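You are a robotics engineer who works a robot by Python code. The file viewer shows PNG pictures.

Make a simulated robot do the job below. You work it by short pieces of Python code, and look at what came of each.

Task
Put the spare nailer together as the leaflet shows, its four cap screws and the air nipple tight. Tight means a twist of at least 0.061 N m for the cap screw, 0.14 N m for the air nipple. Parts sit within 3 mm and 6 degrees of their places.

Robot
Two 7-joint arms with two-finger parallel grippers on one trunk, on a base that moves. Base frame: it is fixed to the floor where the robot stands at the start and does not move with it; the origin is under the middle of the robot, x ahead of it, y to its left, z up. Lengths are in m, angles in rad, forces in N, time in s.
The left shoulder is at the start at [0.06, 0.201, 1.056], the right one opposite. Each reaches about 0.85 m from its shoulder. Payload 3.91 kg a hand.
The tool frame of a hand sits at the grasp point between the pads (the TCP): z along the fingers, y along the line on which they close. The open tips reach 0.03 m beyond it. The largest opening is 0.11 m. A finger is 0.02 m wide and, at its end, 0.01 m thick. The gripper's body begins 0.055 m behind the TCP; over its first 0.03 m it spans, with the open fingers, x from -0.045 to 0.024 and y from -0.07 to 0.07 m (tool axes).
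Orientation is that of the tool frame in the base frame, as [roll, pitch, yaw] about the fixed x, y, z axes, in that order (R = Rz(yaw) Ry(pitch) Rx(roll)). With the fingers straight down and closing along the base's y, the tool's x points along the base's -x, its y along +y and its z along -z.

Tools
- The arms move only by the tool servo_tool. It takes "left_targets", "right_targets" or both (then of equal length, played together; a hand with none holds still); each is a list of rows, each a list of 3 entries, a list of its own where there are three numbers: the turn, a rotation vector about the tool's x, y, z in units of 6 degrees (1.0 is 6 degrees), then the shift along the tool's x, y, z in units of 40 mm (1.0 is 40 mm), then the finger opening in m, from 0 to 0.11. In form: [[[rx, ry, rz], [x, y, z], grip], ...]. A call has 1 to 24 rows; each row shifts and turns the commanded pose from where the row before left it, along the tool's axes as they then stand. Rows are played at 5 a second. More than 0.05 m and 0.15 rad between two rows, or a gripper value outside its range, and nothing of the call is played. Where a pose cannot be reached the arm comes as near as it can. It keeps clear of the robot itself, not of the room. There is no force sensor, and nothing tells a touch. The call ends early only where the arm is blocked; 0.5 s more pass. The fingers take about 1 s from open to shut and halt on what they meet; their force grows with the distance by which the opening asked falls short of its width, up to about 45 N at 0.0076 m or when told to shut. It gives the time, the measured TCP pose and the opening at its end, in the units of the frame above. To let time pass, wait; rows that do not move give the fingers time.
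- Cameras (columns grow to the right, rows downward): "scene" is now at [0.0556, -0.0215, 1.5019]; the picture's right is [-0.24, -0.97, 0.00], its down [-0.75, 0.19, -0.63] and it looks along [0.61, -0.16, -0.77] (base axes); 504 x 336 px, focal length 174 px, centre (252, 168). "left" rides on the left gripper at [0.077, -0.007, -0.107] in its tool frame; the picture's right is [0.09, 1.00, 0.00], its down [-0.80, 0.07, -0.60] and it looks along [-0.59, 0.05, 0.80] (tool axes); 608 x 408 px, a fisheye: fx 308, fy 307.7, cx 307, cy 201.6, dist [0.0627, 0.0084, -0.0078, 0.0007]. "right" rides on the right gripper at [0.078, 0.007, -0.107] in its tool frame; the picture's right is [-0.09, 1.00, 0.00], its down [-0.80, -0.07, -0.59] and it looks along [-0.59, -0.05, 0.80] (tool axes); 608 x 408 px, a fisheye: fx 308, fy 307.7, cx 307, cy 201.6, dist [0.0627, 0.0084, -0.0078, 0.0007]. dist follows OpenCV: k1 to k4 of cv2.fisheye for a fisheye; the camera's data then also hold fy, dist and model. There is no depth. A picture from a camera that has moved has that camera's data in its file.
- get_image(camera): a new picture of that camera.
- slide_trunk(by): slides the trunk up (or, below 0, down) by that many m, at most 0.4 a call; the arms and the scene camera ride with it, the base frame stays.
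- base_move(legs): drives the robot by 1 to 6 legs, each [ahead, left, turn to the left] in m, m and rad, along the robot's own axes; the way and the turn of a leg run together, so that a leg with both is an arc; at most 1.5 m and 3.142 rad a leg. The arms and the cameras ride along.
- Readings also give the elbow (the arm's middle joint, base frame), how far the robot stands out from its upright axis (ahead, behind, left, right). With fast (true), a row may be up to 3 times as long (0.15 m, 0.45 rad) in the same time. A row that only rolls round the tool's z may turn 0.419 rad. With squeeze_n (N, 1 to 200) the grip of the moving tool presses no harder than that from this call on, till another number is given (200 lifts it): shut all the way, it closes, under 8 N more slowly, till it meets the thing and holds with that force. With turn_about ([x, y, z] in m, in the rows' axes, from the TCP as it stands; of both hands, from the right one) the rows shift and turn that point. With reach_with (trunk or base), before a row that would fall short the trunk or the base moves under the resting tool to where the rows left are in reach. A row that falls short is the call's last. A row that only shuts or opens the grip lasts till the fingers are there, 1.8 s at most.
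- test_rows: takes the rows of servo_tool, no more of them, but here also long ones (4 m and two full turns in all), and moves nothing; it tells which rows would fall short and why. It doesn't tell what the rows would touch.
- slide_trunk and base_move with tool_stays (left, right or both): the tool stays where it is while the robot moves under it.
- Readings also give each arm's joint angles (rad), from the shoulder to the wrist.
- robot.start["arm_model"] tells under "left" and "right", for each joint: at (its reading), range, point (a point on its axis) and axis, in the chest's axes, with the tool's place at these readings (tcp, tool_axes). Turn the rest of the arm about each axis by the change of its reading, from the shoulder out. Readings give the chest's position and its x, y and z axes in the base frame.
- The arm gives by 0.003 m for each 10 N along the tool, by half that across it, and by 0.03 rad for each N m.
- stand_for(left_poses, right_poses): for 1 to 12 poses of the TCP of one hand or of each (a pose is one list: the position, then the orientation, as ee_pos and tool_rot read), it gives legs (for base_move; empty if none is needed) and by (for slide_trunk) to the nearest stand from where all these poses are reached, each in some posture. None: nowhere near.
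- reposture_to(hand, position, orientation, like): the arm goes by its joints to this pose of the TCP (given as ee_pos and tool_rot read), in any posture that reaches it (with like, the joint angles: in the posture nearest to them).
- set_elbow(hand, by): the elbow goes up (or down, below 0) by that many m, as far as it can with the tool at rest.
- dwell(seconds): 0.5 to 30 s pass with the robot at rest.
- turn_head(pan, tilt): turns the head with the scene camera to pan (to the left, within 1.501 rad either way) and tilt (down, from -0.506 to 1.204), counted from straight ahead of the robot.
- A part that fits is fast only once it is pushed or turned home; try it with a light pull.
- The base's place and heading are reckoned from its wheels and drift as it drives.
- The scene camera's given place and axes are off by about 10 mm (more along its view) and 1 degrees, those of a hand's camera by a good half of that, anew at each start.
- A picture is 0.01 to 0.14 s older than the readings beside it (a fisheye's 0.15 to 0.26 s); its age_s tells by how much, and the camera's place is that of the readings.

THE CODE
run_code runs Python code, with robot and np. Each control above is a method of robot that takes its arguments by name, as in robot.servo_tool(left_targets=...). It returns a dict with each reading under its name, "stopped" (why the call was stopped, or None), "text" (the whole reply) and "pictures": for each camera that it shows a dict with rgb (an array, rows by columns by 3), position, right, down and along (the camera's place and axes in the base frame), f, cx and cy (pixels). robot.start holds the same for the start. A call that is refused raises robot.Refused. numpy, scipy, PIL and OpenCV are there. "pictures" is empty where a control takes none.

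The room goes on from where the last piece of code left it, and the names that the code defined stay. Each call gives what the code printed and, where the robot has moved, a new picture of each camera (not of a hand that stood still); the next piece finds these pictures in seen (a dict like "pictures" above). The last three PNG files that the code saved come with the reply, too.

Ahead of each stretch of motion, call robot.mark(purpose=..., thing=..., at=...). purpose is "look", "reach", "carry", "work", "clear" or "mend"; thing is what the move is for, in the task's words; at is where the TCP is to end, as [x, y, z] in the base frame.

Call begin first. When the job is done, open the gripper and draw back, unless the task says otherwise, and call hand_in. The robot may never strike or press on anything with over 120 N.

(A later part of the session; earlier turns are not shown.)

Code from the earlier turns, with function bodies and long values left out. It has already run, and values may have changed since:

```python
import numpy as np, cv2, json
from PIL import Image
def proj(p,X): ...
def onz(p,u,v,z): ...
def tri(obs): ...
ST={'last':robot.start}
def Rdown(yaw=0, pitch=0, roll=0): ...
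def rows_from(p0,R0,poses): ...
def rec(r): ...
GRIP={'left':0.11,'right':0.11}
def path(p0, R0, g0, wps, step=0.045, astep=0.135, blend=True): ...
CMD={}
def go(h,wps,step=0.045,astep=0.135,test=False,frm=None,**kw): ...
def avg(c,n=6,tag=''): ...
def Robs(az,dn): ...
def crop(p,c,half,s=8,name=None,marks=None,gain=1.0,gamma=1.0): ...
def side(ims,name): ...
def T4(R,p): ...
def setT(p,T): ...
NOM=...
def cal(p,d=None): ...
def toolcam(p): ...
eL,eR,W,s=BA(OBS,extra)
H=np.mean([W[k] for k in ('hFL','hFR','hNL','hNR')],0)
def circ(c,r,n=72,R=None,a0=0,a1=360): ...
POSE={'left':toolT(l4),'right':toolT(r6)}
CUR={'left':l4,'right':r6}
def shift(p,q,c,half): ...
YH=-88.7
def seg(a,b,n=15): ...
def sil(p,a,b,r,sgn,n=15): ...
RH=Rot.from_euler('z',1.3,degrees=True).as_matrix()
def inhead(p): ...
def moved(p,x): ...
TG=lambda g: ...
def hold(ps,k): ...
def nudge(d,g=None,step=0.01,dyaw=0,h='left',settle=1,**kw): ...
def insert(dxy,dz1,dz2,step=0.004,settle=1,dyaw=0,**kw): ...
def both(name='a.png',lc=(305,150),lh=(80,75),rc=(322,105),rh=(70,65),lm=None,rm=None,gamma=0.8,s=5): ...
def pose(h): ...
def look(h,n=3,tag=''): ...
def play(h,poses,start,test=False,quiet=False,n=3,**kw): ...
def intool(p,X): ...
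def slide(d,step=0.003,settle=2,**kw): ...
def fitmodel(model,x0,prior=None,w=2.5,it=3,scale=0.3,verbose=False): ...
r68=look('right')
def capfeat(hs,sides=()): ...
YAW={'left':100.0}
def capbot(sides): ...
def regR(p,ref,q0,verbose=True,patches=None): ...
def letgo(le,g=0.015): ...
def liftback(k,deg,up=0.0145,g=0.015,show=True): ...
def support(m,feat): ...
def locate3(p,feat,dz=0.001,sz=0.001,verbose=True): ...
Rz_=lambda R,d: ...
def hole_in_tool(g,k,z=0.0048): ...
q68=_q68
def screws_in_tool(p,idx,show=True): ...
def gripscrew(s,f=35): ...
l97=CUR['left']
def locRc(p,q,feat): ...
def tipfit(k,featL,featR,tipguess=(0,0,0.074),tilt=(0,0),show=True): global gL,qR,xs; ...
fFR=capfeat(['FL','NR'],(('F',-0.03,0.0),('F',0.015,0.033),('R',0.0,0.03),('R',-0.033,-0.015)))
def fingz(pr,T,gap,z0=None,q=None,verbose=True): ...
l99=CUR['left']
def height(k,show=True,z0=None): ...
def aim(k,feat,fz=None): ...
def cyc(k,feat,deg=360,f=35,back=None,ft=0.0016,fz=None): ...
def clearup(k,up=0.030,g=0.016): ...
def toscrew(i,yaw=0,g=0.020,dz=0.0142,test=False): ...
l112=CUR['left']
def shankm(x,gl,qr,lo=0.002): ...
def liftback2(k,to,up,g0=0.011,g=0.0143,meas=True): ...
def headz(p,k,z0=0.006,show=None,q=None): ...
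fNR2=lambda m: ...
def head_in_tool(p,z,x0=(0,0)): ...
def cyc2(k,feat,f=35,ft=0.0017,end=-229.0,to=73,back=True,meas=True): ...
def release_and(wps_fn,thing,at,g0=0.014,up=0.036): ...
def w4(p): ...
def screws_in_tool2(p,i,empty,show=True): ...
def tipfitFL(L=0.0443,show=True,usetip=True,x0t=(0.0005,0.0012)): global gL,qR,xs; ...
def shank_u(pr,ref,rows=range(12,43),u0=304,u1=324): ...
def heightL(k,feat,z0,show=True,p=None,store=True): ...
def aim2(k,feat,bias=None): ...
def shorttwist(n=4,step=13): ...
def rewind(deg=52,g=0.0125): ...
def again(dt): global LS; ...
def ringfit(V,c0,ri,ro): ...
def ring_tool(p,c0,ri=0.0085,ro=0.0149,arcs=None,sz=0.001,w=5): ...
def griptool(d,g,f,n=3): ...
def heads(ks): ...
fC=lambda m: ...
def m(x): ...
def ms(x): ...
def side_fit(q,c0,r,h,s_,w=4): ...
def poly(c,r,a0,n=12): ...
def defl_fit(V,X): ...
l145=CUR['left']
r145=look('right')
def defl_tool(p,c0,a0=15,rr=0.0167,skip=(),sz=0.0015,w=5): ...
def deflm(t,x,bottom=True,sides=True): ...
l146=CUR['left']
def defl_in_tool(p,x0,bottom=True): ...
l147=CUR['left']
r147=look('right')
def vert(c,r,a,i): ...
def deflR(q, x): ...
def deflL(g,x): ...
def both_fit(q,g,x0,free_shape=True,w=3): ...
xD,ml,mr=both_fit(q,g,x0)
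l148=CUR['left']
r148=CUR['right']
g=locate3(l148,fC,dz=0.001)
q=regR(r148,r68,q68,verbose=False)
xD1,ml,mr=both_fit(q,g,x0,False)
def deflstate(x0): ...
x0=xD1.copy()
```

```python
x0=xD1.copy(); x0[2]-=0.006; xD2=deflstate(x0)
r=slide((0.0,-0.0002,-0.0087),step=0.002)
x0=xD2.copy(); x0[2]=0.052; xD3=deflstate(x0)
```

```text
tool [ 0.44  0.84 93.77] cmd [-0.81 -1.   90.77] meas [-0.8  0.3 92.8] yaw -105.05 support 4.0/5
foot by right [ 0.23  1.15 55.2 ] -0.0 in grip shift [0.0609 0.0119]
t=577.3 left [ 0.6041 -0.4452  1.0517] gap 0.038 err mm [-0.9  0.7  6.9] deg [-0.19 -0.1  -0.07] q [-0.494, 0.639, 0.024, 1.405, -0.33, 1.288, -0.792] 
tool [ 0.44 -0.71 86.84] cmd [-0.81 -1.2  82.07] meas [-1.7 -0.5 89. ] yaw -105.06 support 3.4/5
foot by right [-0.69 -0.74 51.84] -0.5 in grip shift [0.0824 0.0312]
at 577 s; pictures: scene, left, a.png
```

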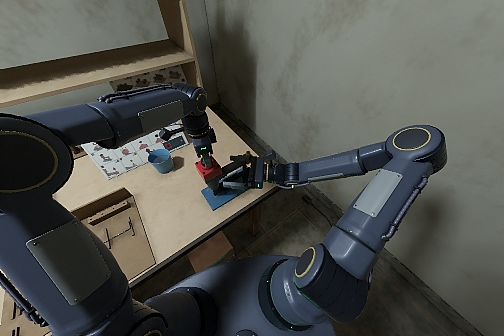

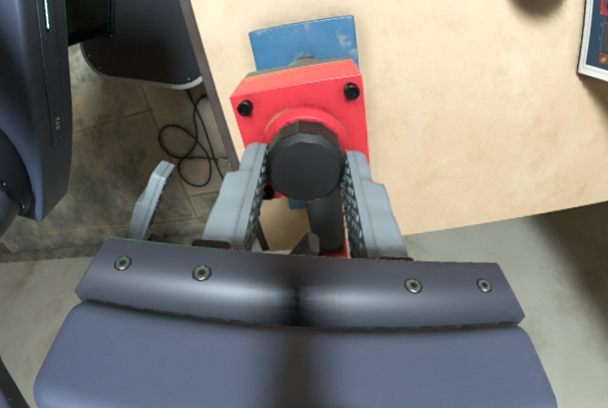

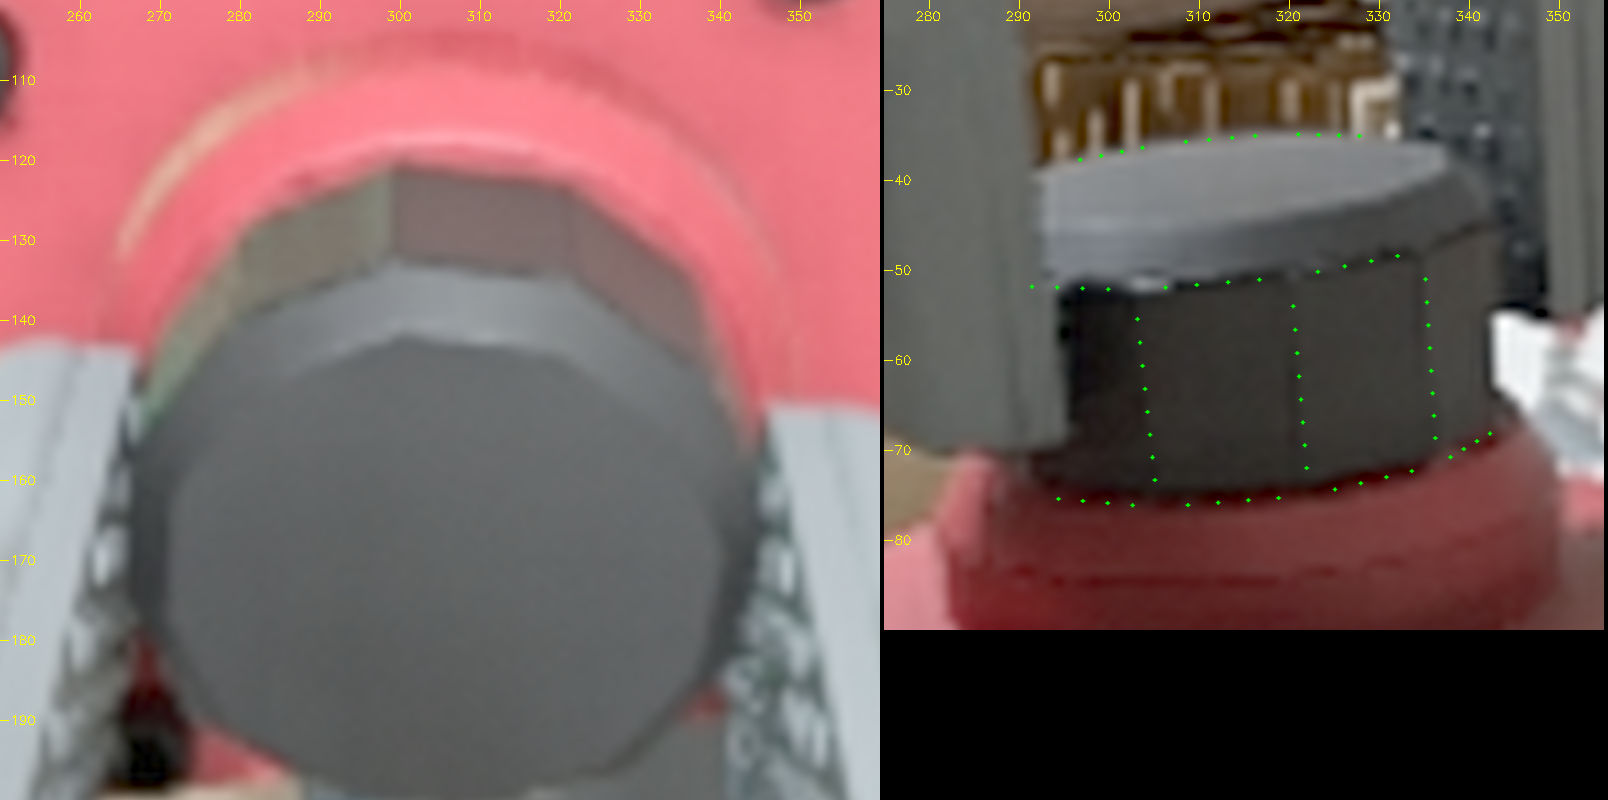

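```python
r149=CUR['right']; l149=CUR['left']
r=nudge((0,0,0.0067),step=0.003,settle=2); look('right')
xD4=deflstate(xD3); print('deflector shift px',shift(r149,CUR['right'],(322,50),14))
```

```text
t=578.6 left [ 0.6041 -0.4452  1.0517] gap 0.038 err mm [-0.9  0.7  0.2] deg [-0.21 -0.05 -0.09] q [-0.494, 0.632, 0.026, 1.412, -0.33, 1.286, -0.791] 
tool [-0.01  0.32 90.49] cmd [-0.81 -1.2  88.77] meas [-1.7 -0.5 89. ] yaw -105.06 support 3.1/5
foot by right [-1.7  -2.12 52.04] -2.5 in grip shift [0.0323 0.0272]
deflector shift px [-0.5387  0.1948]
at 579 s; pictures: scene, a.png
```

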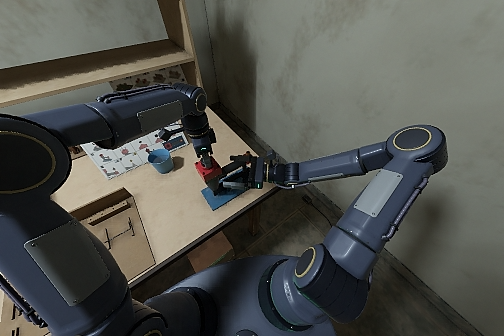

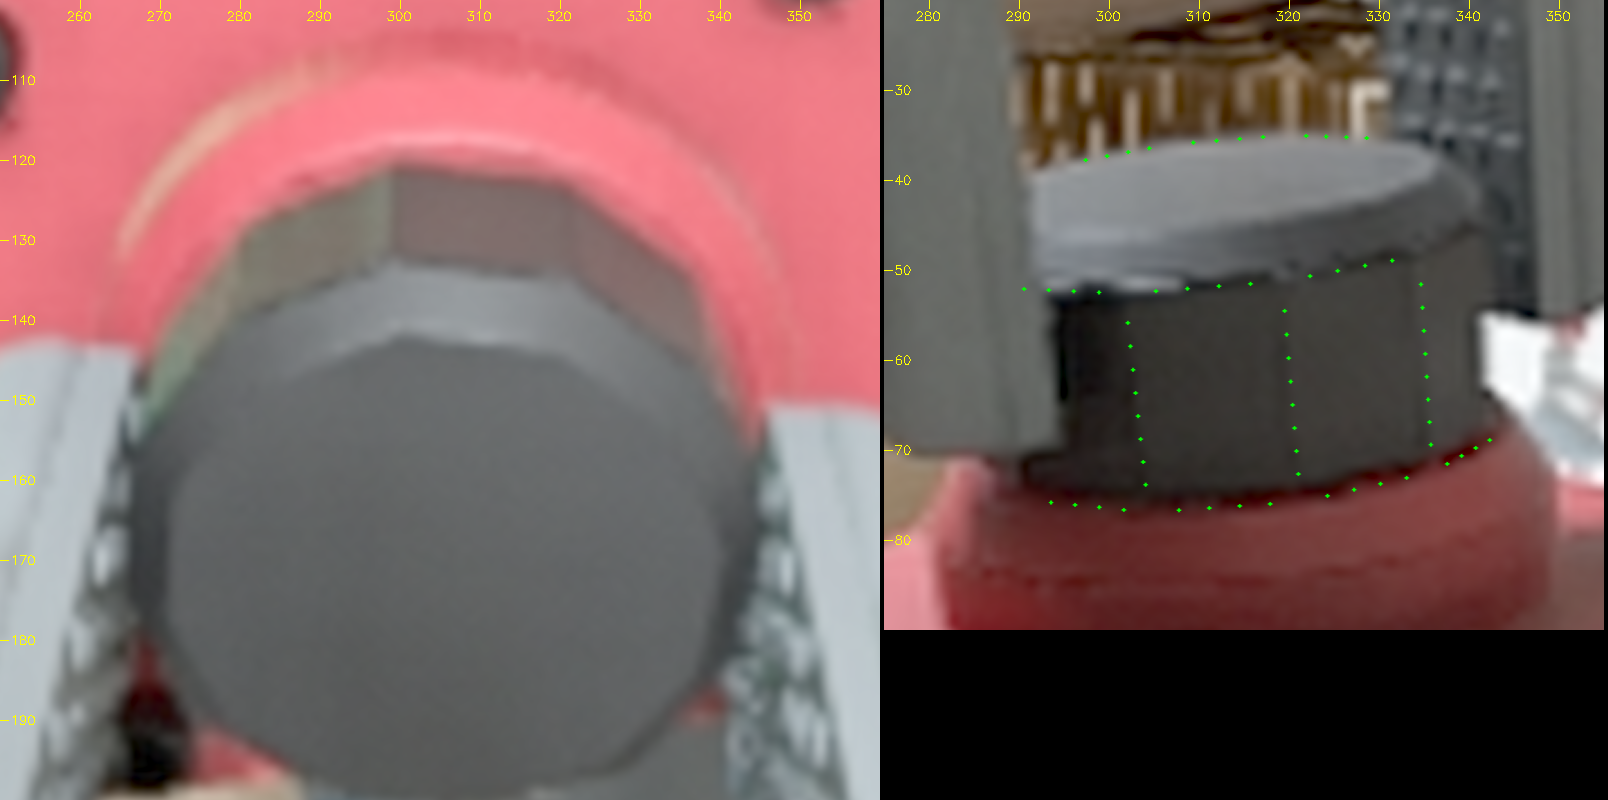

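```python
pR,RR=pose('right'); print(pR,ST['last']['right_joint angles'],ST['last']['chest position'],ST['last']['trunk travel left (down, up)'])
INL=W['inlet'].copy()
def rpose(cam,az,dn):
    R=Robs(az,dn); return np.array(cam)-R@np.array([0.078,0.007,-0.107]),R
for cam,az,dn in (((0.410,-0.625,1.06),10,3),((0.415,-0.66,1.06),20,3),((0.43,-0.70,1.06),30,3),((0.45,-0.74,1.06),42,3)):
    tp,R=rpose(cam,az,dn); T=T4(R,tp)@NOM['right']; c=setT(r149,T)
    tips=[tp+R@np.array([0,s_*0.06,0.032]) for s_ in (1,-1)]
    print(cam,az,'tcp',np.round(tp,3),'inlet px',np.round(proj(c,INL)),np.round(proj(c,INL+[0,0,0.07])),'dist %.3f'%np.linalg.norm(T[:3,3]-INL),'tips',[round(float(np.linalg.norm((t_-INL)[:2])),3) for t_ in tips],np.round(tips,3).tolist())
    go('right',[(tp,R,0.11)],test=True)
pl,Rl=pose('left')
for z in (1.07,1.0):
    for yaw in (-88.7,0,91.3,-200):
        ws=[(np.r_[INL[:2],1.09],Rdown(-103.7+0.5*(yaw+103.7)),0.03),(np.r_[INL[:2],z],Rdown(yaw),0.03)]
        rows=rows_from(pl,Rl,[(pl+[0,0,0.04],Rl,0.05)]+ws); print(z,yaw,robot.test_rows(left_targets=rows)['text'])
```

```text
[ 0.5327 -0.5142  0.9944] [0.796, 0.81, 0.703, 2.128, 1.326, 0.719, 0.319] [0.1523, -0.2918, 1.056] [-0.501, 0.089]
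(0.41, -0.625, 1.06) 10 tcp [ 0.51  -0.6    0.977] inlet px [361. 129.] [360.  28.] dist 0.223 tips [0.067, 0.117] [[0.552, -0.654, 0.975], [0.531, -0.536, 0.975]]
7 every row is in reach
(0.415, -0.66, 1.06) 20 tcp [ 0.509 -0.618  0.977] inlet px [360. 130.] [359.  29.] dist 0.222 tips [0.066, 0.115] [[0.56, -0.664, 0.975], [0.519, -0.551, 0.975]]
5 every row is in reach
(0.43, -0.7, 1.06) 30 tcp [ 0.516 -0.643  0.977] inlet px [349. 132.] [346.  30.] dist 0.220 tips [0.068, 0.108] [[0.573, -0.679, 0.975], [0.513, -0.575, 0.975]]
4 every row is in reach
(0.45, -0.74, 1.06) 42 tcp [ 0.522 -0.666  0.977] inlet px [344. 130.] [340.  29.] dist 0.222 tips [0.072, 0.107] [[0.586, -0.689, 0.975], [0.505, -0.6, 0.975]]
5 every row is in reach
1.07 -88.7 every row is in reach
1.07 0 every row is in reach
1.07 91.3 every row is in reach
1.07 -200 every row is in reach
1.0 -88.7 every row is in reach
1.0 0 every row is in reach
1.0 91.3 every row is in reach
1.0 -200 every row is in reach
at 579 s; pictures: scene
```

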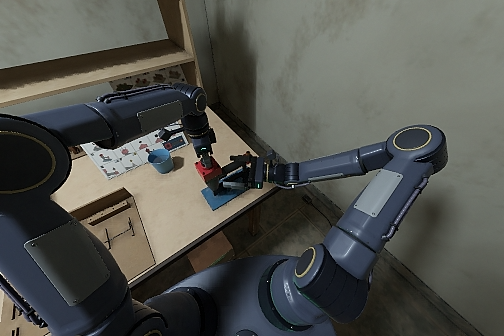

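```python
L_=ST['last']; print(L_['right_elbow'],L_['stands out'],L_['chest axes'])
sc=avg('scene',3)
# floor line of the right wall in the scene picture
Image.fromarray(cv2.resize((255*(sc['f32']/255)**0.6).astype(np.uint8),None,fx=2.5,fy=2.5,interpolation=cv2.INTER_CUBIC)).save('a.png')
ims=[crop(l146,(108,148),34,7,gamma=0.7),crop(l145,(130,130),34,7,gamma=0.7),crop(r145,(560,258),34,7,gamma=0.7),crop(l112,(500,5),(30,25),7,gamma=0.7)]
side(ims[:3]+[crop(l97,(480,22),(30,22),7,gamma=0.7)],'b.png')
```

```text
[0.1992, -0.7894, 1.2145] [0.539, 0.287, 0.295, 0.528] [[0.9277, -0.3733, -0.0024], [0.3733, 0.9277, 0.0009], [0.0019, -0.0017, 1.0]]
at 579 s; pictures: a.png, b.png
```

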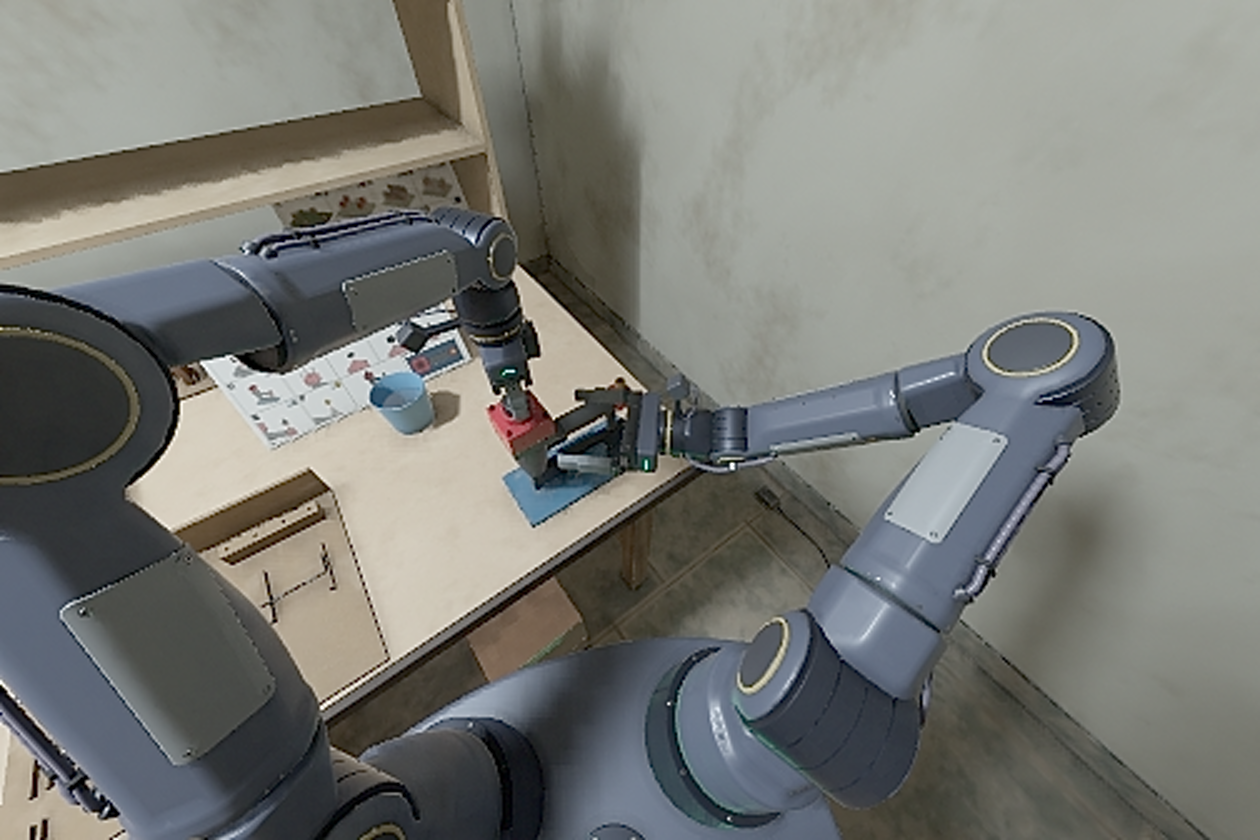

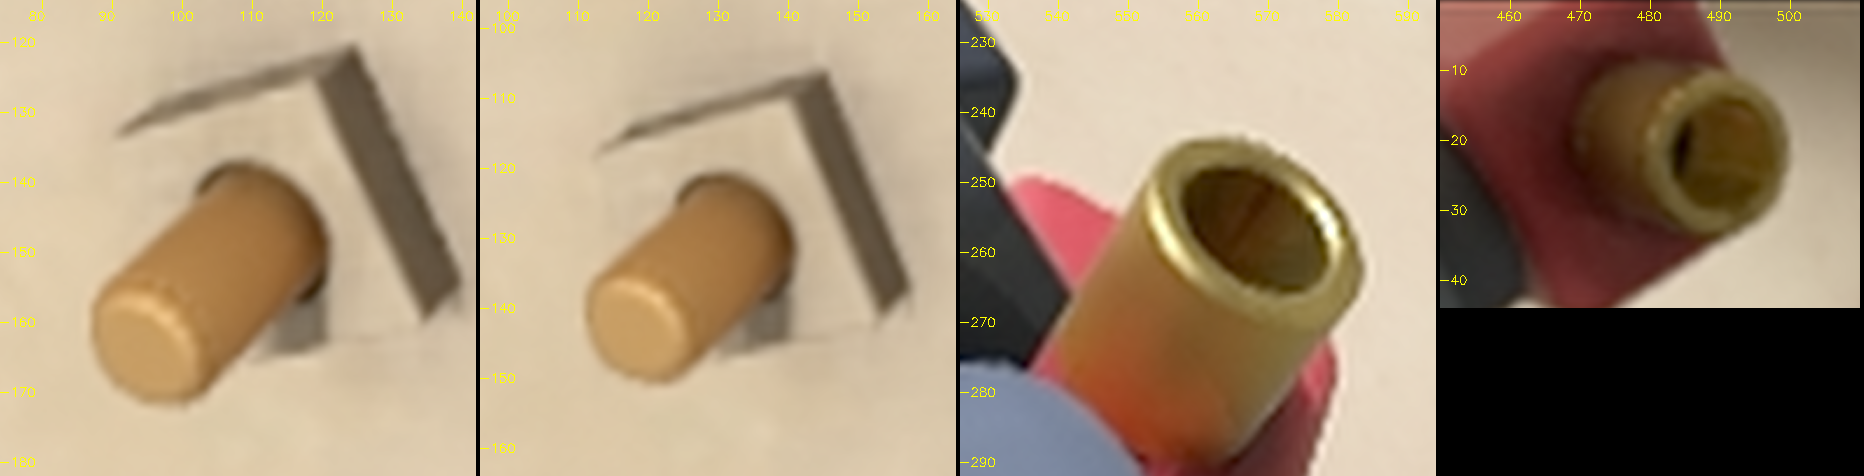

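```python
print('wall foot',[np.round(onz(sc,u/2.5,v/2.5,0),2) for u,v in ((600,305),(800,480),(1200,815))])
q=regR(r145,r68,q68,verbose=False); g97=locate3(l97,fFR,dz=0,verbose=False); g99=locate3(l99,fFR,dz=0,verbose=False)
X,res=tri([(q,568.3,256.6),(g97,489.8,21.4)]); print('inlet in head',np.round(X*1e3,1),res)
def m(x):
    o=[]
    for c in (q,g97,g99): o+=[(c,circ(x[:3],x[3],30),dict(ctr=x[:3],sign=1))]
    v=q['position']-x[:3]; a=np.degrees(np.arctan2(v[1],v[0]))
    o+=[(q,circ(x[:3]-[0,0,0.0007],x[4],16,a0=a+100,a1=a+260),dict(ctr=x[:3],sign=1))]+[(q,sil(q,x[:3]-[0,0,0.002],x[:3]-[0,0,0.008],x[4],s_,8),dict(ctr=x[:3]-[0,0,0.005],sign=1)) for s_ in (1,-1)]
    return o
xi=fitmodel(m,np.r_[X,0.0057,0.008],w=3,it=4,verbose=True); print('inlet',np.round(xi*1e3,2),'world',np.round(H+RH@xi[:3],4))
c5,c6=cal(l145),cal(l146)
print('filter',tri([(c5,118.3,142.6),(c6,95.6,163.6)]),onz(c6,95.6,163.6,0.810),onz(c5,118.3,142.6,0.810))
F=onz(c6,95.6,163.6,0.812)
mk=[(proj(c6,circ(F,0.005,24)),(0,255,0)),(proj(c6,circ(F-[0,0,0.017],0.005,24)),(255,0,255))]
side([crop(r145,(560,262),34,9,gamma=0.7,marks=[(proj(q,X_),(0,255,0)) for c,X_,o in m(xi) if c is q]+[(proj(q,circ(xi[:3]-[0,0,0.02],xi[4],24)),(255,0,255))]),crop(l146,(108,148),34,9,gamma=0.7,marks=mk)],'a.png')
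```

```text
wall foot [array([ 1.97, -1.42,  0.  ]), array([ 0.53, -1.42,  0.  ]), array([-0.73, -1.46,  0.  ])]
inlet in head [  -1.  -179.8   -5. ] [0.001, 0.001]
  curves (n, mean px): [(29, 0.09), (29, 0.02), (25, -0.24), (13, -0.34), (8, 0.03), (2, 0.43)]
inlet [  -1.72 -178.96   -3.11    7.41    7.41] world [ 0.6082 -0.6237  0.9596]
filter (array([0.598 , 0.0542, 0.8116]), [0.0, 0.0]) [0.5965 0.0536 0.81  ] [0.5968 0.0537 0.81  ]
at 579 s; pictures: a.png
```

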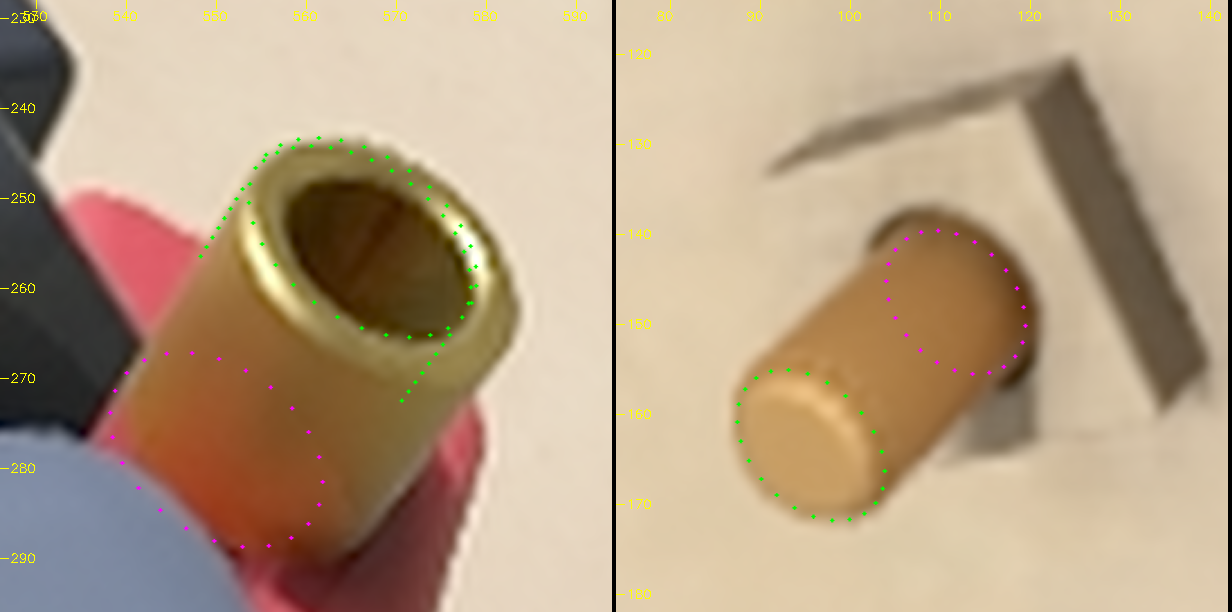

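```python
xi=fitmodel(m,np.r_[X,0.0064,0.0093],lambda x:[(x[3]-0.0064)/0.0003,(x[4]-0.0093)/0.0003],w=2,it=4,verbose=True); print('inlet',np.round(xi*1e3,2),'world',np.round(H+RH@xi[:3],4))
def play2(pl,pr,**kw):
    n=max(len(pl),len(pr)); pl=hold(pl,n-len(pl)); pr=hold(pr,n-len(pr))
    a=rows_from(*pose('left'),pl); b=rows_from(*pose('right'),pr)
    for i in range(0,n,24):
        r=rec(robot.servo_tool(left_targets=a[i:i+24],right_targets=b[i:i+24],**kw))
        if r['stopped']: print('STOPPED',r['stopped'],r['text']); break
    for h,ps in (('left',pl),('right',pr)):
        GRIP[h]=ps[-1][2]; CMD[h]=(ps[-1][0].copy(),ps[-1][1].copy()); pp=look(h,3 if h=='left' else 6)
        print('t=%.1f'%r['clock'],h,np.round(POSE[h][:3,3],4),'err',np.round((POSE[h][:3,3]-ps[-1][0])*1e3,1),'q',r[h+'_joint angles'])
    return r
W['filter']=np.array([0.598,0.0542,0.8116])
robot.mark(purpose='clear',thing='deflector cap',at=[float(v) for v in pose('left')[0]+[0,0,0.035]])
p,R=pose('left'); play('left',[(p+[0,0,0.0012*0],R,0.050)],(p,R),quiet=True); r150=look('right',6); print('deflector shift on release px',shift(r149,r150,(322,50),14))
p,R=pose('left'); y0=YAW['left']; yaw=YH; g=0.026; tg=np.r_[W['filter'][:2],0.853]; a=p+[0,0,0.034]; d=tg[:2]-a[:2]; d/=np.linalg.norm(d)
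wl=[(a,R,0.05,0.02),(np.r_[a[:2]+d*0.10,a[2]+0.012],Rdown(y0+0.2*(yaw-y0)),0.04),(np.r_[tg[:2]-d*0.04,0.93],Rdown(y0+0.95*(yaw-y0)),g),(tg,Rdown(yaw),g,0.035)]
pl=hold(path(p,R,0.05,wl),2)
pR,RR=pose('right'); tp,Rr=rpose((0.43,-0.70,1.06),30,3)
pr=[(pR,RR,0.11)]*3+path(pR,RR,0.11,[(np.array([0.497,-0.575,0.992]),Robs(39,3),0.11),(tp,Rr,0.11)],step=0.02)
print(len(pl),len(pr))
robot.mark(purpose='reach',thing='filter',at=[float(tg[0]),float(tg[1]),0.839])
r=play2(pl,pr); YAW['left']=yaw; l151=CUR['left']; r151=CUR['right']
side([crop(l151,(305,150),(45,40),8,gamma=0.7),crop(r151,(348,125),(45,40),8,gamma=0.7),crop(r150,(315,85),(80,55),5,gamma=0.7)],'a.png')
```

```text
curves (n, mean px): [(27, 0.22), (21, -0.47), (20, 0.03), (14, -0.67), (8, 0.14), (7, 0.03)]
inlet [  -1.92 -180.5    -3.6     6.25    9.04] world [ 0.608  -0.6252  0.9591]
deflector shift on release px [-0.2408  0.0139]
19 12
t=584.1 left [0.5997 0.0541 0.8528] err [ 1.7 -0.1 -0.2] q [0.543, 0.401, -0.394, 1.95, -0.124, 0.553, -1.957]
t=584.1 right [ 0.5153 -0.6426  0.9765] err [-0.2 -0.1  0. ] q [1.047, 0.747, 0.642, 2.089, 1.398, 0.827, 0.244]
at 584 s; pictures: scene, right, left
```

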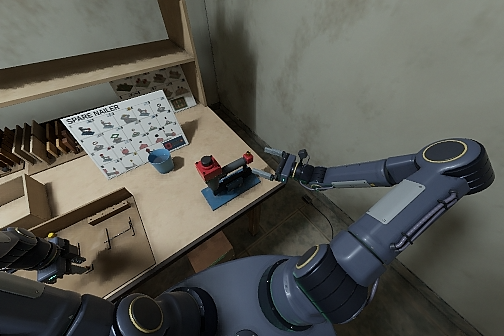

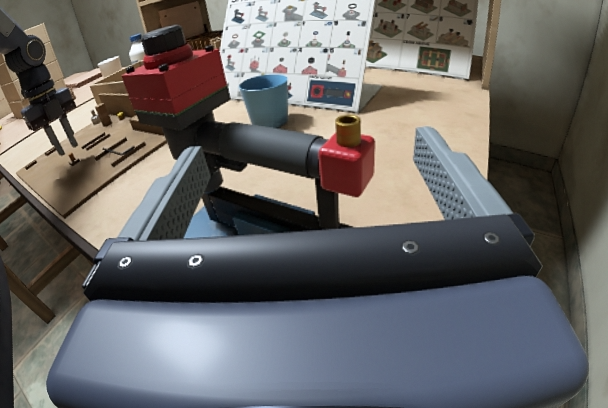

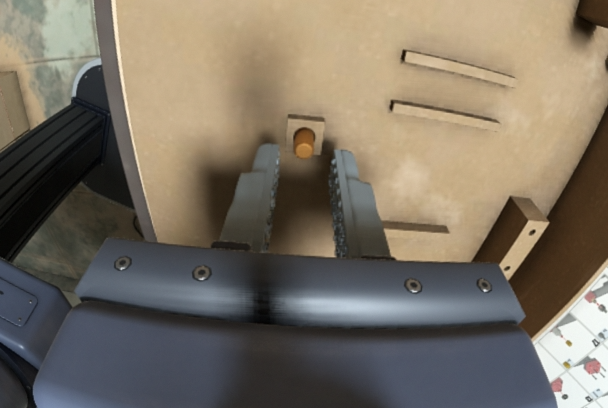

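```python
t=toolcam(l151); c0=intool(l151,W['filter'])
def cyl_tool(p,c0,r,h,w=4,sz=0.001,fr=False,top_sign=0):
    t=toolcam(p)
    def m(x):
        c=x[:3]; v=t['position']-c; a=np.degrees(np.arctan2(v[1],v[0])); rr=x[3]
        return [(t,circ(c+[0,0,0.0004],rr*0.96,16,a0=a+105,a1=a+255),dict(ctr=c)),(t,circ(c,rr*0.86,10,a0=a-50,a1=a+50),dict(ctr=c,w=2.5))]+[(t,sil(t,c+[0,0,0.002],c+[0,0,h],rr,s_,10),dict(ctr=c+[0,0,h/2])) for s_ in (1,-1)]
    x=fitmodel(m,np.r_[c0,r],lambda x:[(x[2]-c0[2])/sz,(x[3]-r)/(0.001 if fr else 0.0001)],w=w,it=4,verbose=True); print('top in tool',np.round(x*1e3,2),'expected',np.round(np.array(c0)*1e3,1))
    return x,[(proj(t,X),(0,255,0)) for _,X,o in m(x)]
xf,mk=cyl_tool(l151,c0,0.0054,0.014,fr=True)
# new right camera pose from the head's cap, then the inlet
q0=inhead(r151)
fRn=lambda m:capfeat([],[('R',-0.03,0.03),('N',-0.03,0.03)])(m)+capbot((('R',-0.03,0.03),('N',-0.03,0.03)))+[(seg([0.035,-0.035,0.004],[0.035,-0.035,0.036]),{}),(seg([-0.035,0.035,0.004],[-0.035,0.035,0.036]),{})]
def inletm(q,x,ri=0.0063,ro=0.0091):
    c=np.array(x[:3]); v=q['position']-c; a=np.degrees(np.arctan2(v[1],v[0]))
    return [(circ(c,ri,30),dict(ctr=c,sign=1)),(circ(c-[0,0,0.0007],ro,16,a0=a+100,a1=a+260),dict(ctr=c))]+[(sil(q,c-[0,0,0.002],c-[0,0,0.008],ro,s_,8),dict(ctr=c-[0,0,0.005])) for s_ in (1,-1)]
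side([crop(l151,(305,145),(28,28),11,gamma=0.8,marks=mk),crop(r151,(348,135),(30,30),11,gamma=0.7,marks=[(proj(q0,X_),(0,255,0)) for X_,o in inletm(q0,xi)]),crop(r151,(172,80),(60,55),6,gamma=0.7,marks=[(proj(q0,X_),(0,255,0)) for X_,o in fRn(q0)])],'a.png')
```

```text
curves (n, mean px): [(16, -0.02), (10, 0.04), (7, -1.13), (3, 1.21)]
top in tool [ 1.5  -0.48 41.31  4.96] expected [ 0.2 -0.9 41.3]
at 584 s; pictures: none, as the robot has not moved
```

View /workdir/runs/start0/a.png

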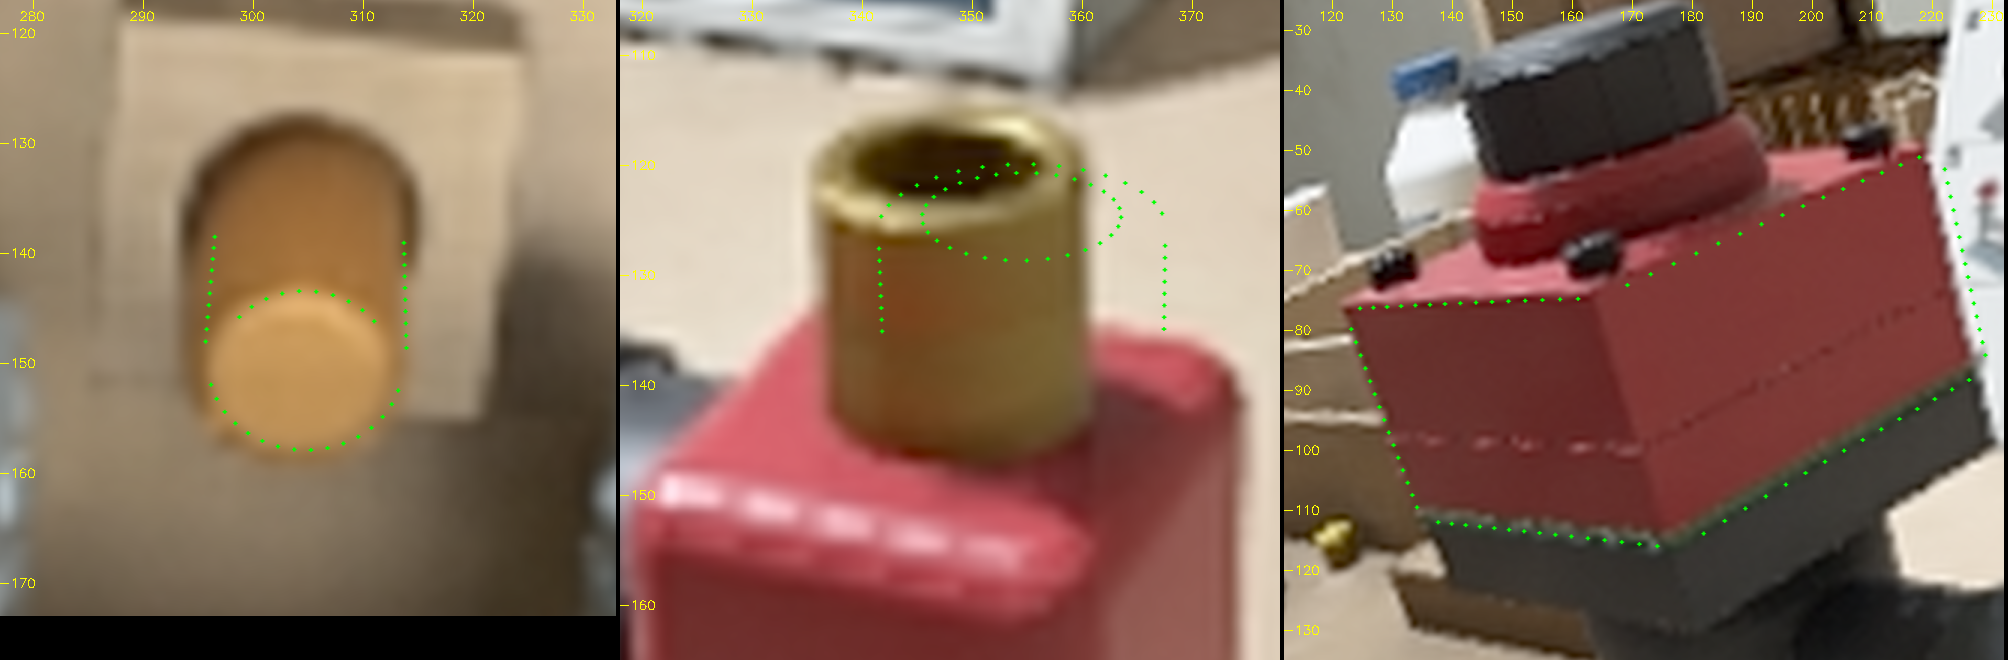

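```python
qn=moved(q0,fitmodel(lambda x:[(m_,X,o) for m_ in [moved(q0,x)] for X,o in fRn(m_)],np.zeros(6),lambda x:np.r_[x[:3]/0.002,x[3:]/0.004],w=3.5,it=4,verbose=True))
print(np.round((qn['position']-q0['position'])*1e3,1))
X,res=tri([(qn,348,120.3),(q,568.3,256.6),(g97,489.8,21.4)]); print(np.round(X*1e3,1),res)
def mm(y):
    c2=moved(qn,np.r_[0,0,0,y[5:8]]); c1=moved(q,np.r_[0,0,0,y[8:11]])
    return [(c2,X_,o) for X_,o in inletm(c2,y,y[3],y[4])]+[(c1,X_,o) for X_,o in inletm(c1,y,y[3],y[4])]
y=fitmodel(mm,np.r_[X,0.0063,0.009,np.zeros(6)],lambda y:np.r_[y[5:8]/0.002,y[8:11]/0.002,y[0]/0.001],w=4,it=5,verbose=True)
print('inlet',np.round(y[:5]*1e3,2),np.round(np.degrees(y[5:]),2)); XI=y[:3].copy(); RI,RO=y[3],y[4]; qI=moved(qn,np.r_[0,0,0,y[5:8]]); rI=r151
print('world',H+RH@XI)
crop(r151,(348,135),(30,30),14,'a.png',gamma=0.7,marks=[(proj(qI,X_),(0,255,0)) for X_,o in inletm(qI,XI,RI,RO)]+[(proj(qI,circ(XI-[0,0,0.018],RO,24)),(255,0,255))]); None
```

```text
curves (n, mean px): [(12, -0.26), (14, -0.02), (15, 0.3), (13, 0.0), (15, -0.16), (15, 0.21)]
[-1.5 -4.7 -0.3]
[  -1.  -179.3   -3.8] [0.0009, 0.0014, 0.001]
  curves (n, mean px): [(28, 0.19), (15, 0.03), (8, 0.19), (8, 0.04), (27, 0.01), (15, -0.6), (8, 0.02), (7, -0.1)]
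inlet [  -2.56 -179.95   -2.43    6.07    8.93] [-0.08  0.12 -0.1   0.06 -0.15  0.11]
world [ 0.6073 -0.6247  0.9603]
at 584 s; pictures: a.png
```

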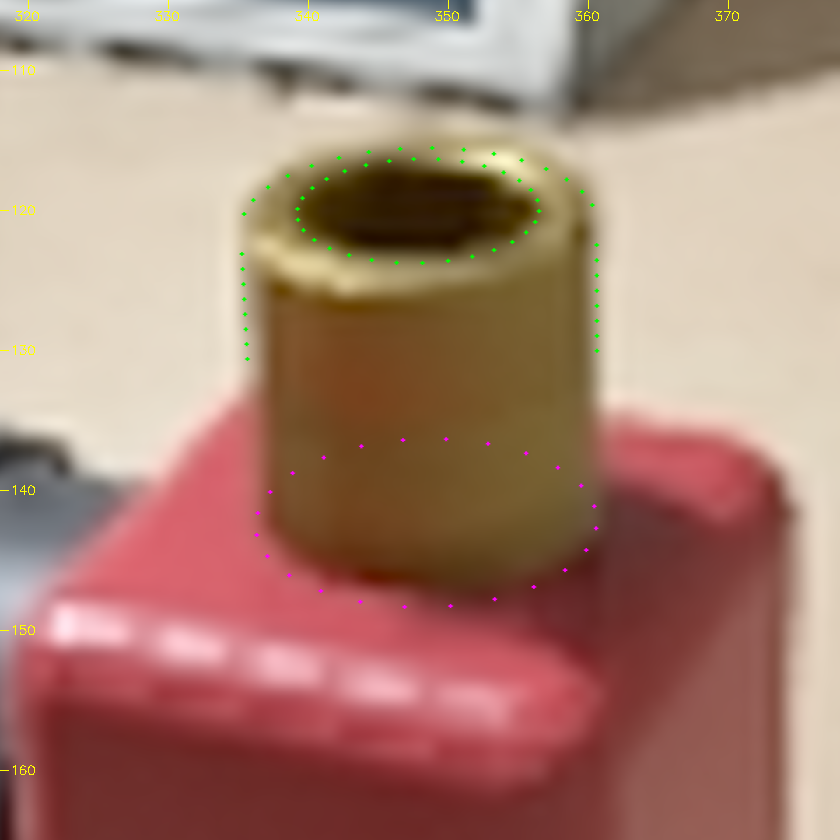

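```python
r=griptool((0.0012,-0.0005,0.0148),0.020,20); l152=CUR['left']
xf,mk=cyl_tool(l152,np.array([0,0,0.0265]),0.0054,0.014,w=3)
crop(l152,(305,158),(30,28),12,'a.png',gamma=0.8,marks=mk); None
```

```text
t=586.0 left [0.597  0.0552 0.8381] gap 0.0104 err mm [-0.5 -0.2 -0.1] deg [ 0.02  0.07 -0.16] q [0.546, 0.442, -0.408, 1.955, -0.093, 0.504, -1.988] 
  curves (n, mean px): [(13, -0.01), (10, 0.05), (2, -0.14), (10, 0.05)]
top in tool [ 0.34  0.32 27.09  5.25] expected [ 0.   0.  26.5]
at 586 s; pictures: scene, left, a.png
```

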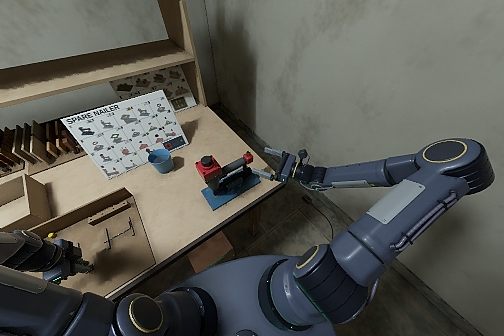

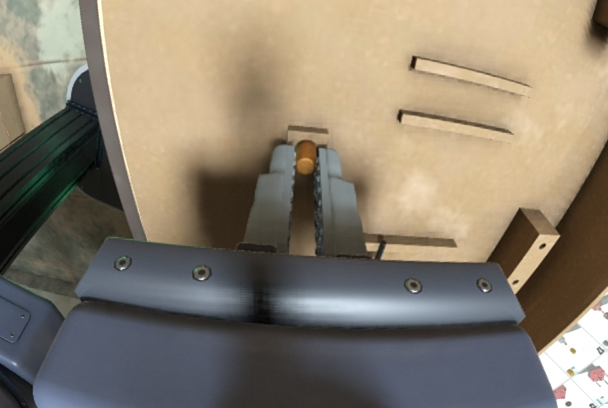

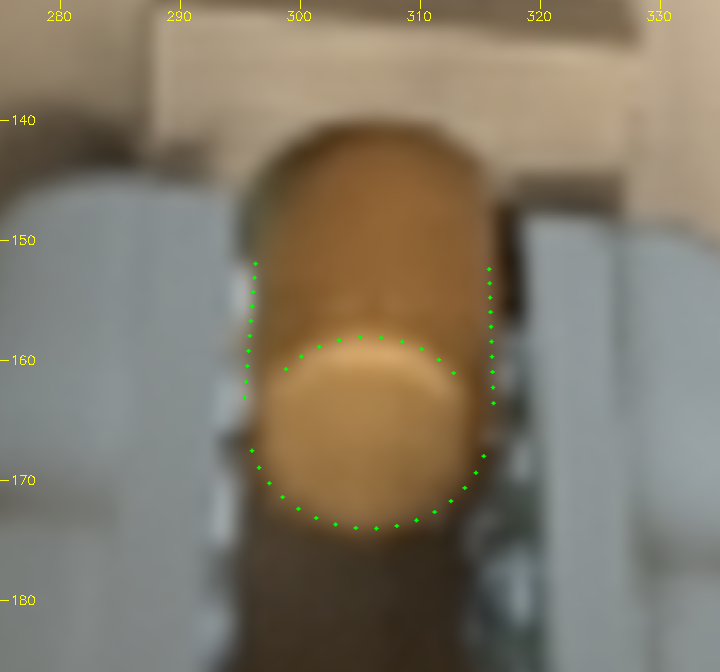

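```python
INW=H+RH@XI
def toinlet(z,thing,yaw=None,lift=0.03,off=(0,0.001),test=False,zc=1.105,lstep=0.015):
    p,R=pose('left'); g=GRIP['left']; y0=YAW['left']; yaw=y0 if yaw is None else yaw; xy=INW[:2]+np.array(off); d=xy-p[:2]; L=np.linalg.norm(d); d/=L
    Y=lambda f:Rdown(y0+f*(yaw-y0))
    wps=[(p+[0,0,lift],R,g,lstep),(np.r_[p[:2]+d*0.05,p[2]+lift+0.06],Y(0.1),g),(np.r_[xy-d*(L*0.5+0.03) if L>0.8 else xy-d*0.36,zc-0.025],Y(0.5),g),(np.r_[xy-d*0.24,zc],Y(0.68),g),(np.r_[xy-d*0.11,zc],Y(0.85),g),(np.r_[xy-d*0.012,z+0.035],Y(1),g,0.04),(np.r_[xy,z],Y(1),g,0.014)]
    ps=hold(path(p,R,g,wps,astep=0.145),2)
    if test:
        print(len(ps),robot.test_rows(left_targets=rows_from(p,R,[w[:3] for w in wps]))['text']); return
    robot.mark(purpose='carry',thing=thing,at=[float(xy[0]),float(xy[1]),float(z)])
    r=play('left',ps,(p,R)); YAW['left']=yaw; look('right',6); return r
toinlet(1.019,'filter',test=True)
```

```text
25 every row is in reach
at 586 s; pictures: scene
```

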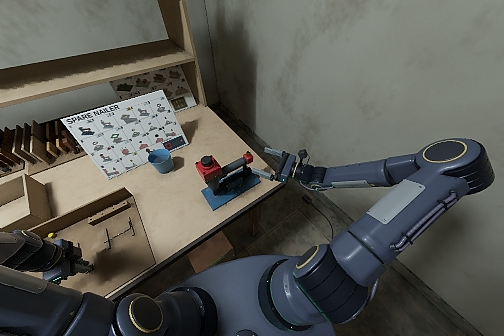

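```python
pl=look('left',4); pr=look('right',4); sc=robot.get_image(camera='scene')['pictures']['scene']
side([cv2.resize(pl['rgb'],None,fx=1.6,fy=1.6,interpolation=cv2.INTER_CUBIC),cv2.resize(pr['rgb'],None,fx=1.6,fy=1.6,interpolation=cv2.INTER_CUBIC)],'a.png')
Image.fromarray(cv2.resize(sc['rgb'],None,fx=2.5,fy=2.5,interpolation=cv2.INTER_CUBIC)).save('b.png')
import os; print(os.getcwd(), sorted(os.listdir('.'))[:100])
print(YAW,GRIP,CMD['left'])
```

```text
/workdir/runs/start0 ['.link', '.mark', '.new', '.shown', 'a.png', 'b.png', 'c.png', 'now.json', 'pics', 'printed.txt']
{'left': -88.7} {'left': 0.0, 'right': 0.11} (array([0.5975, 0.0554, 0.8382]), array([[-0.0227,  0.9997,  0.    ],
       [ 0.9997,  0.0227,  0.    ],
       [ 0.    ,  0.    , -1.    ]]))
at 586 s; pictures: a.png, b.png
```

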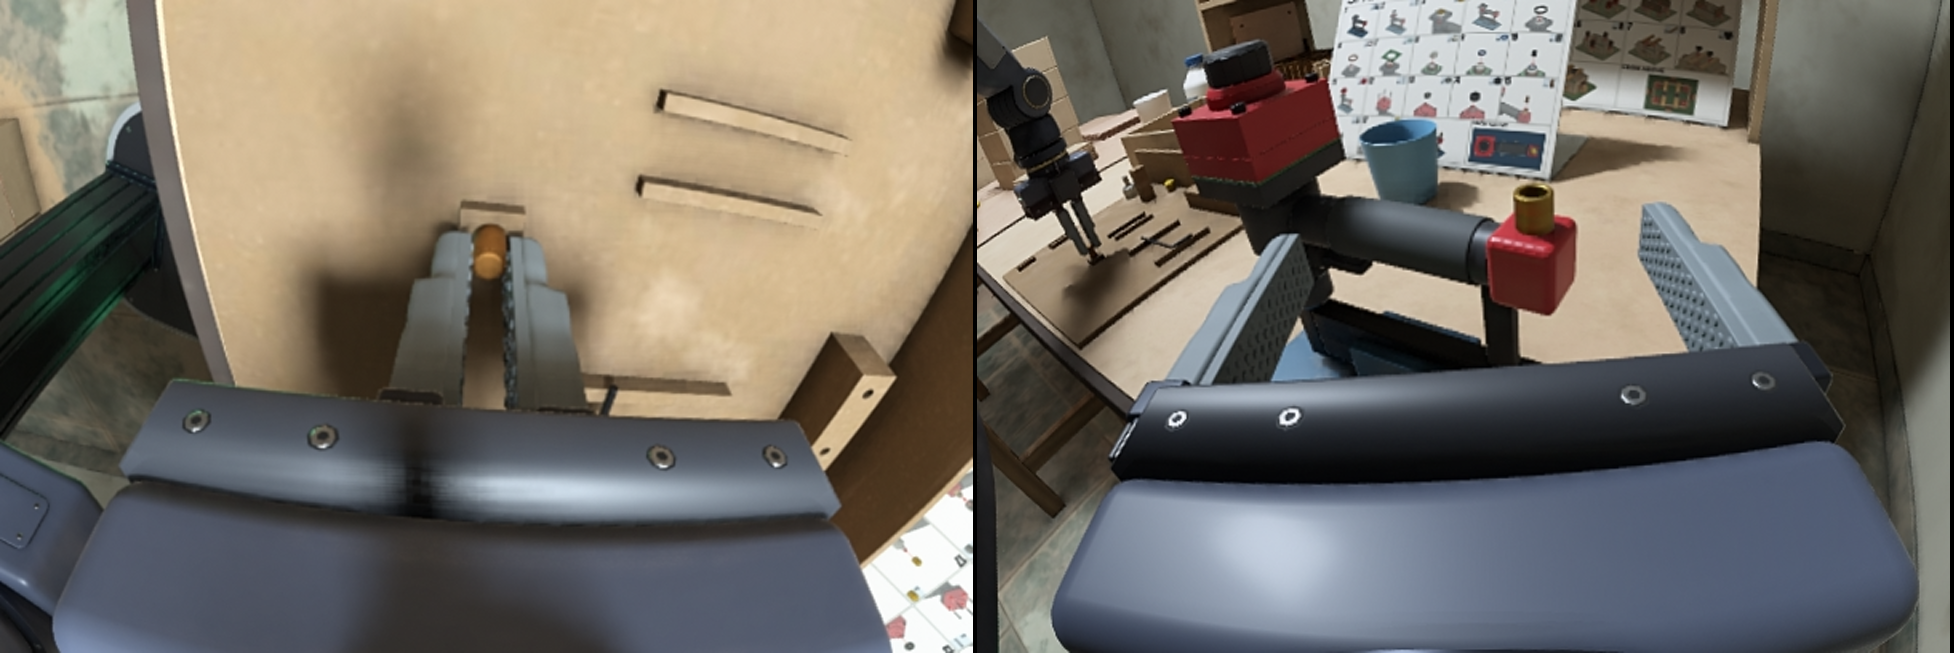

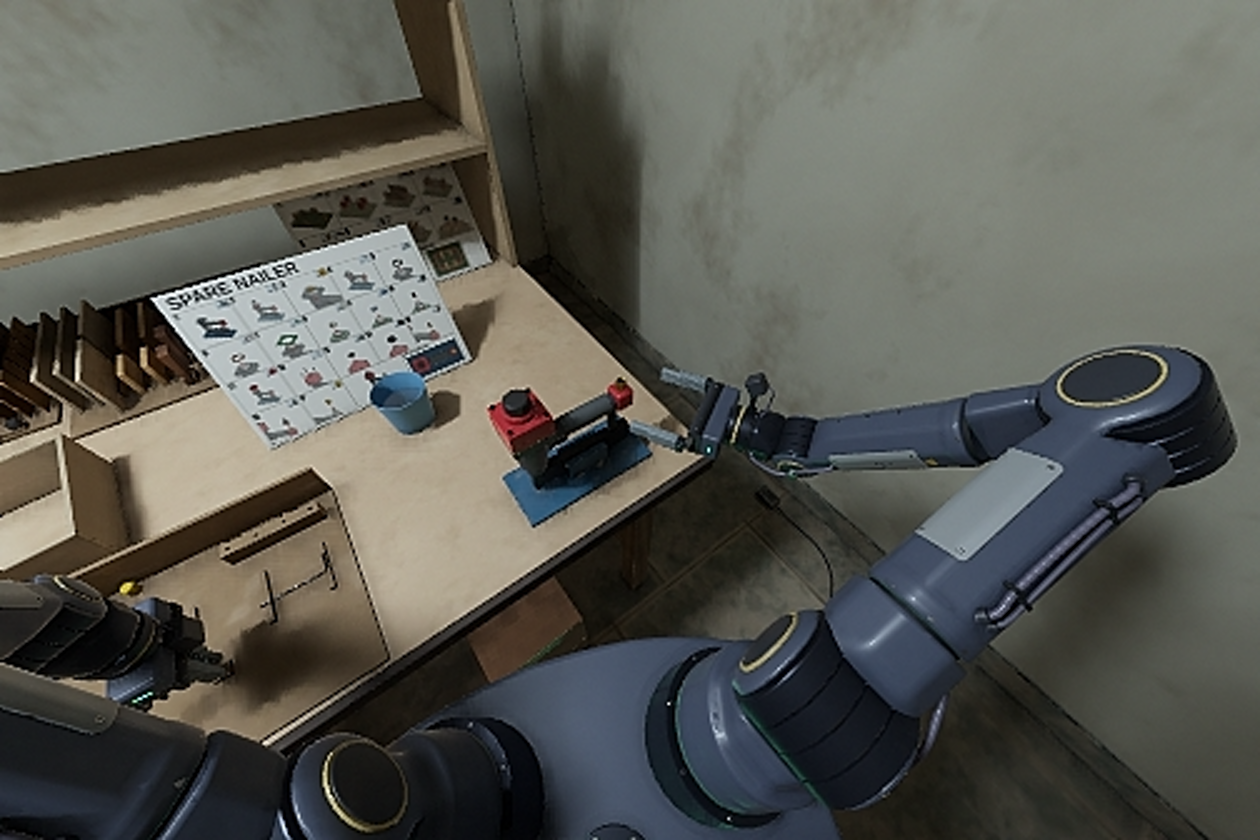

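```python
r=toinlet(1.019,'filter')
l128=look('left',6); r128=CUR['right']
both(lc=(305,140),lh=(60,60),rc=(348,100),rh=(50,55),s=7)
```

```text
t=591.9 left [ 0.6065 -0.6231  1.0217] gap 0.01 err mm [-0.9  0.5  2.7] deg [-0.04  0.12 -0.03] q [-0.653, 1.189, 0.017, 0.646, -0.288, 1.527, -0.461]
at 592 s; pictures: scene, left, a.png
```

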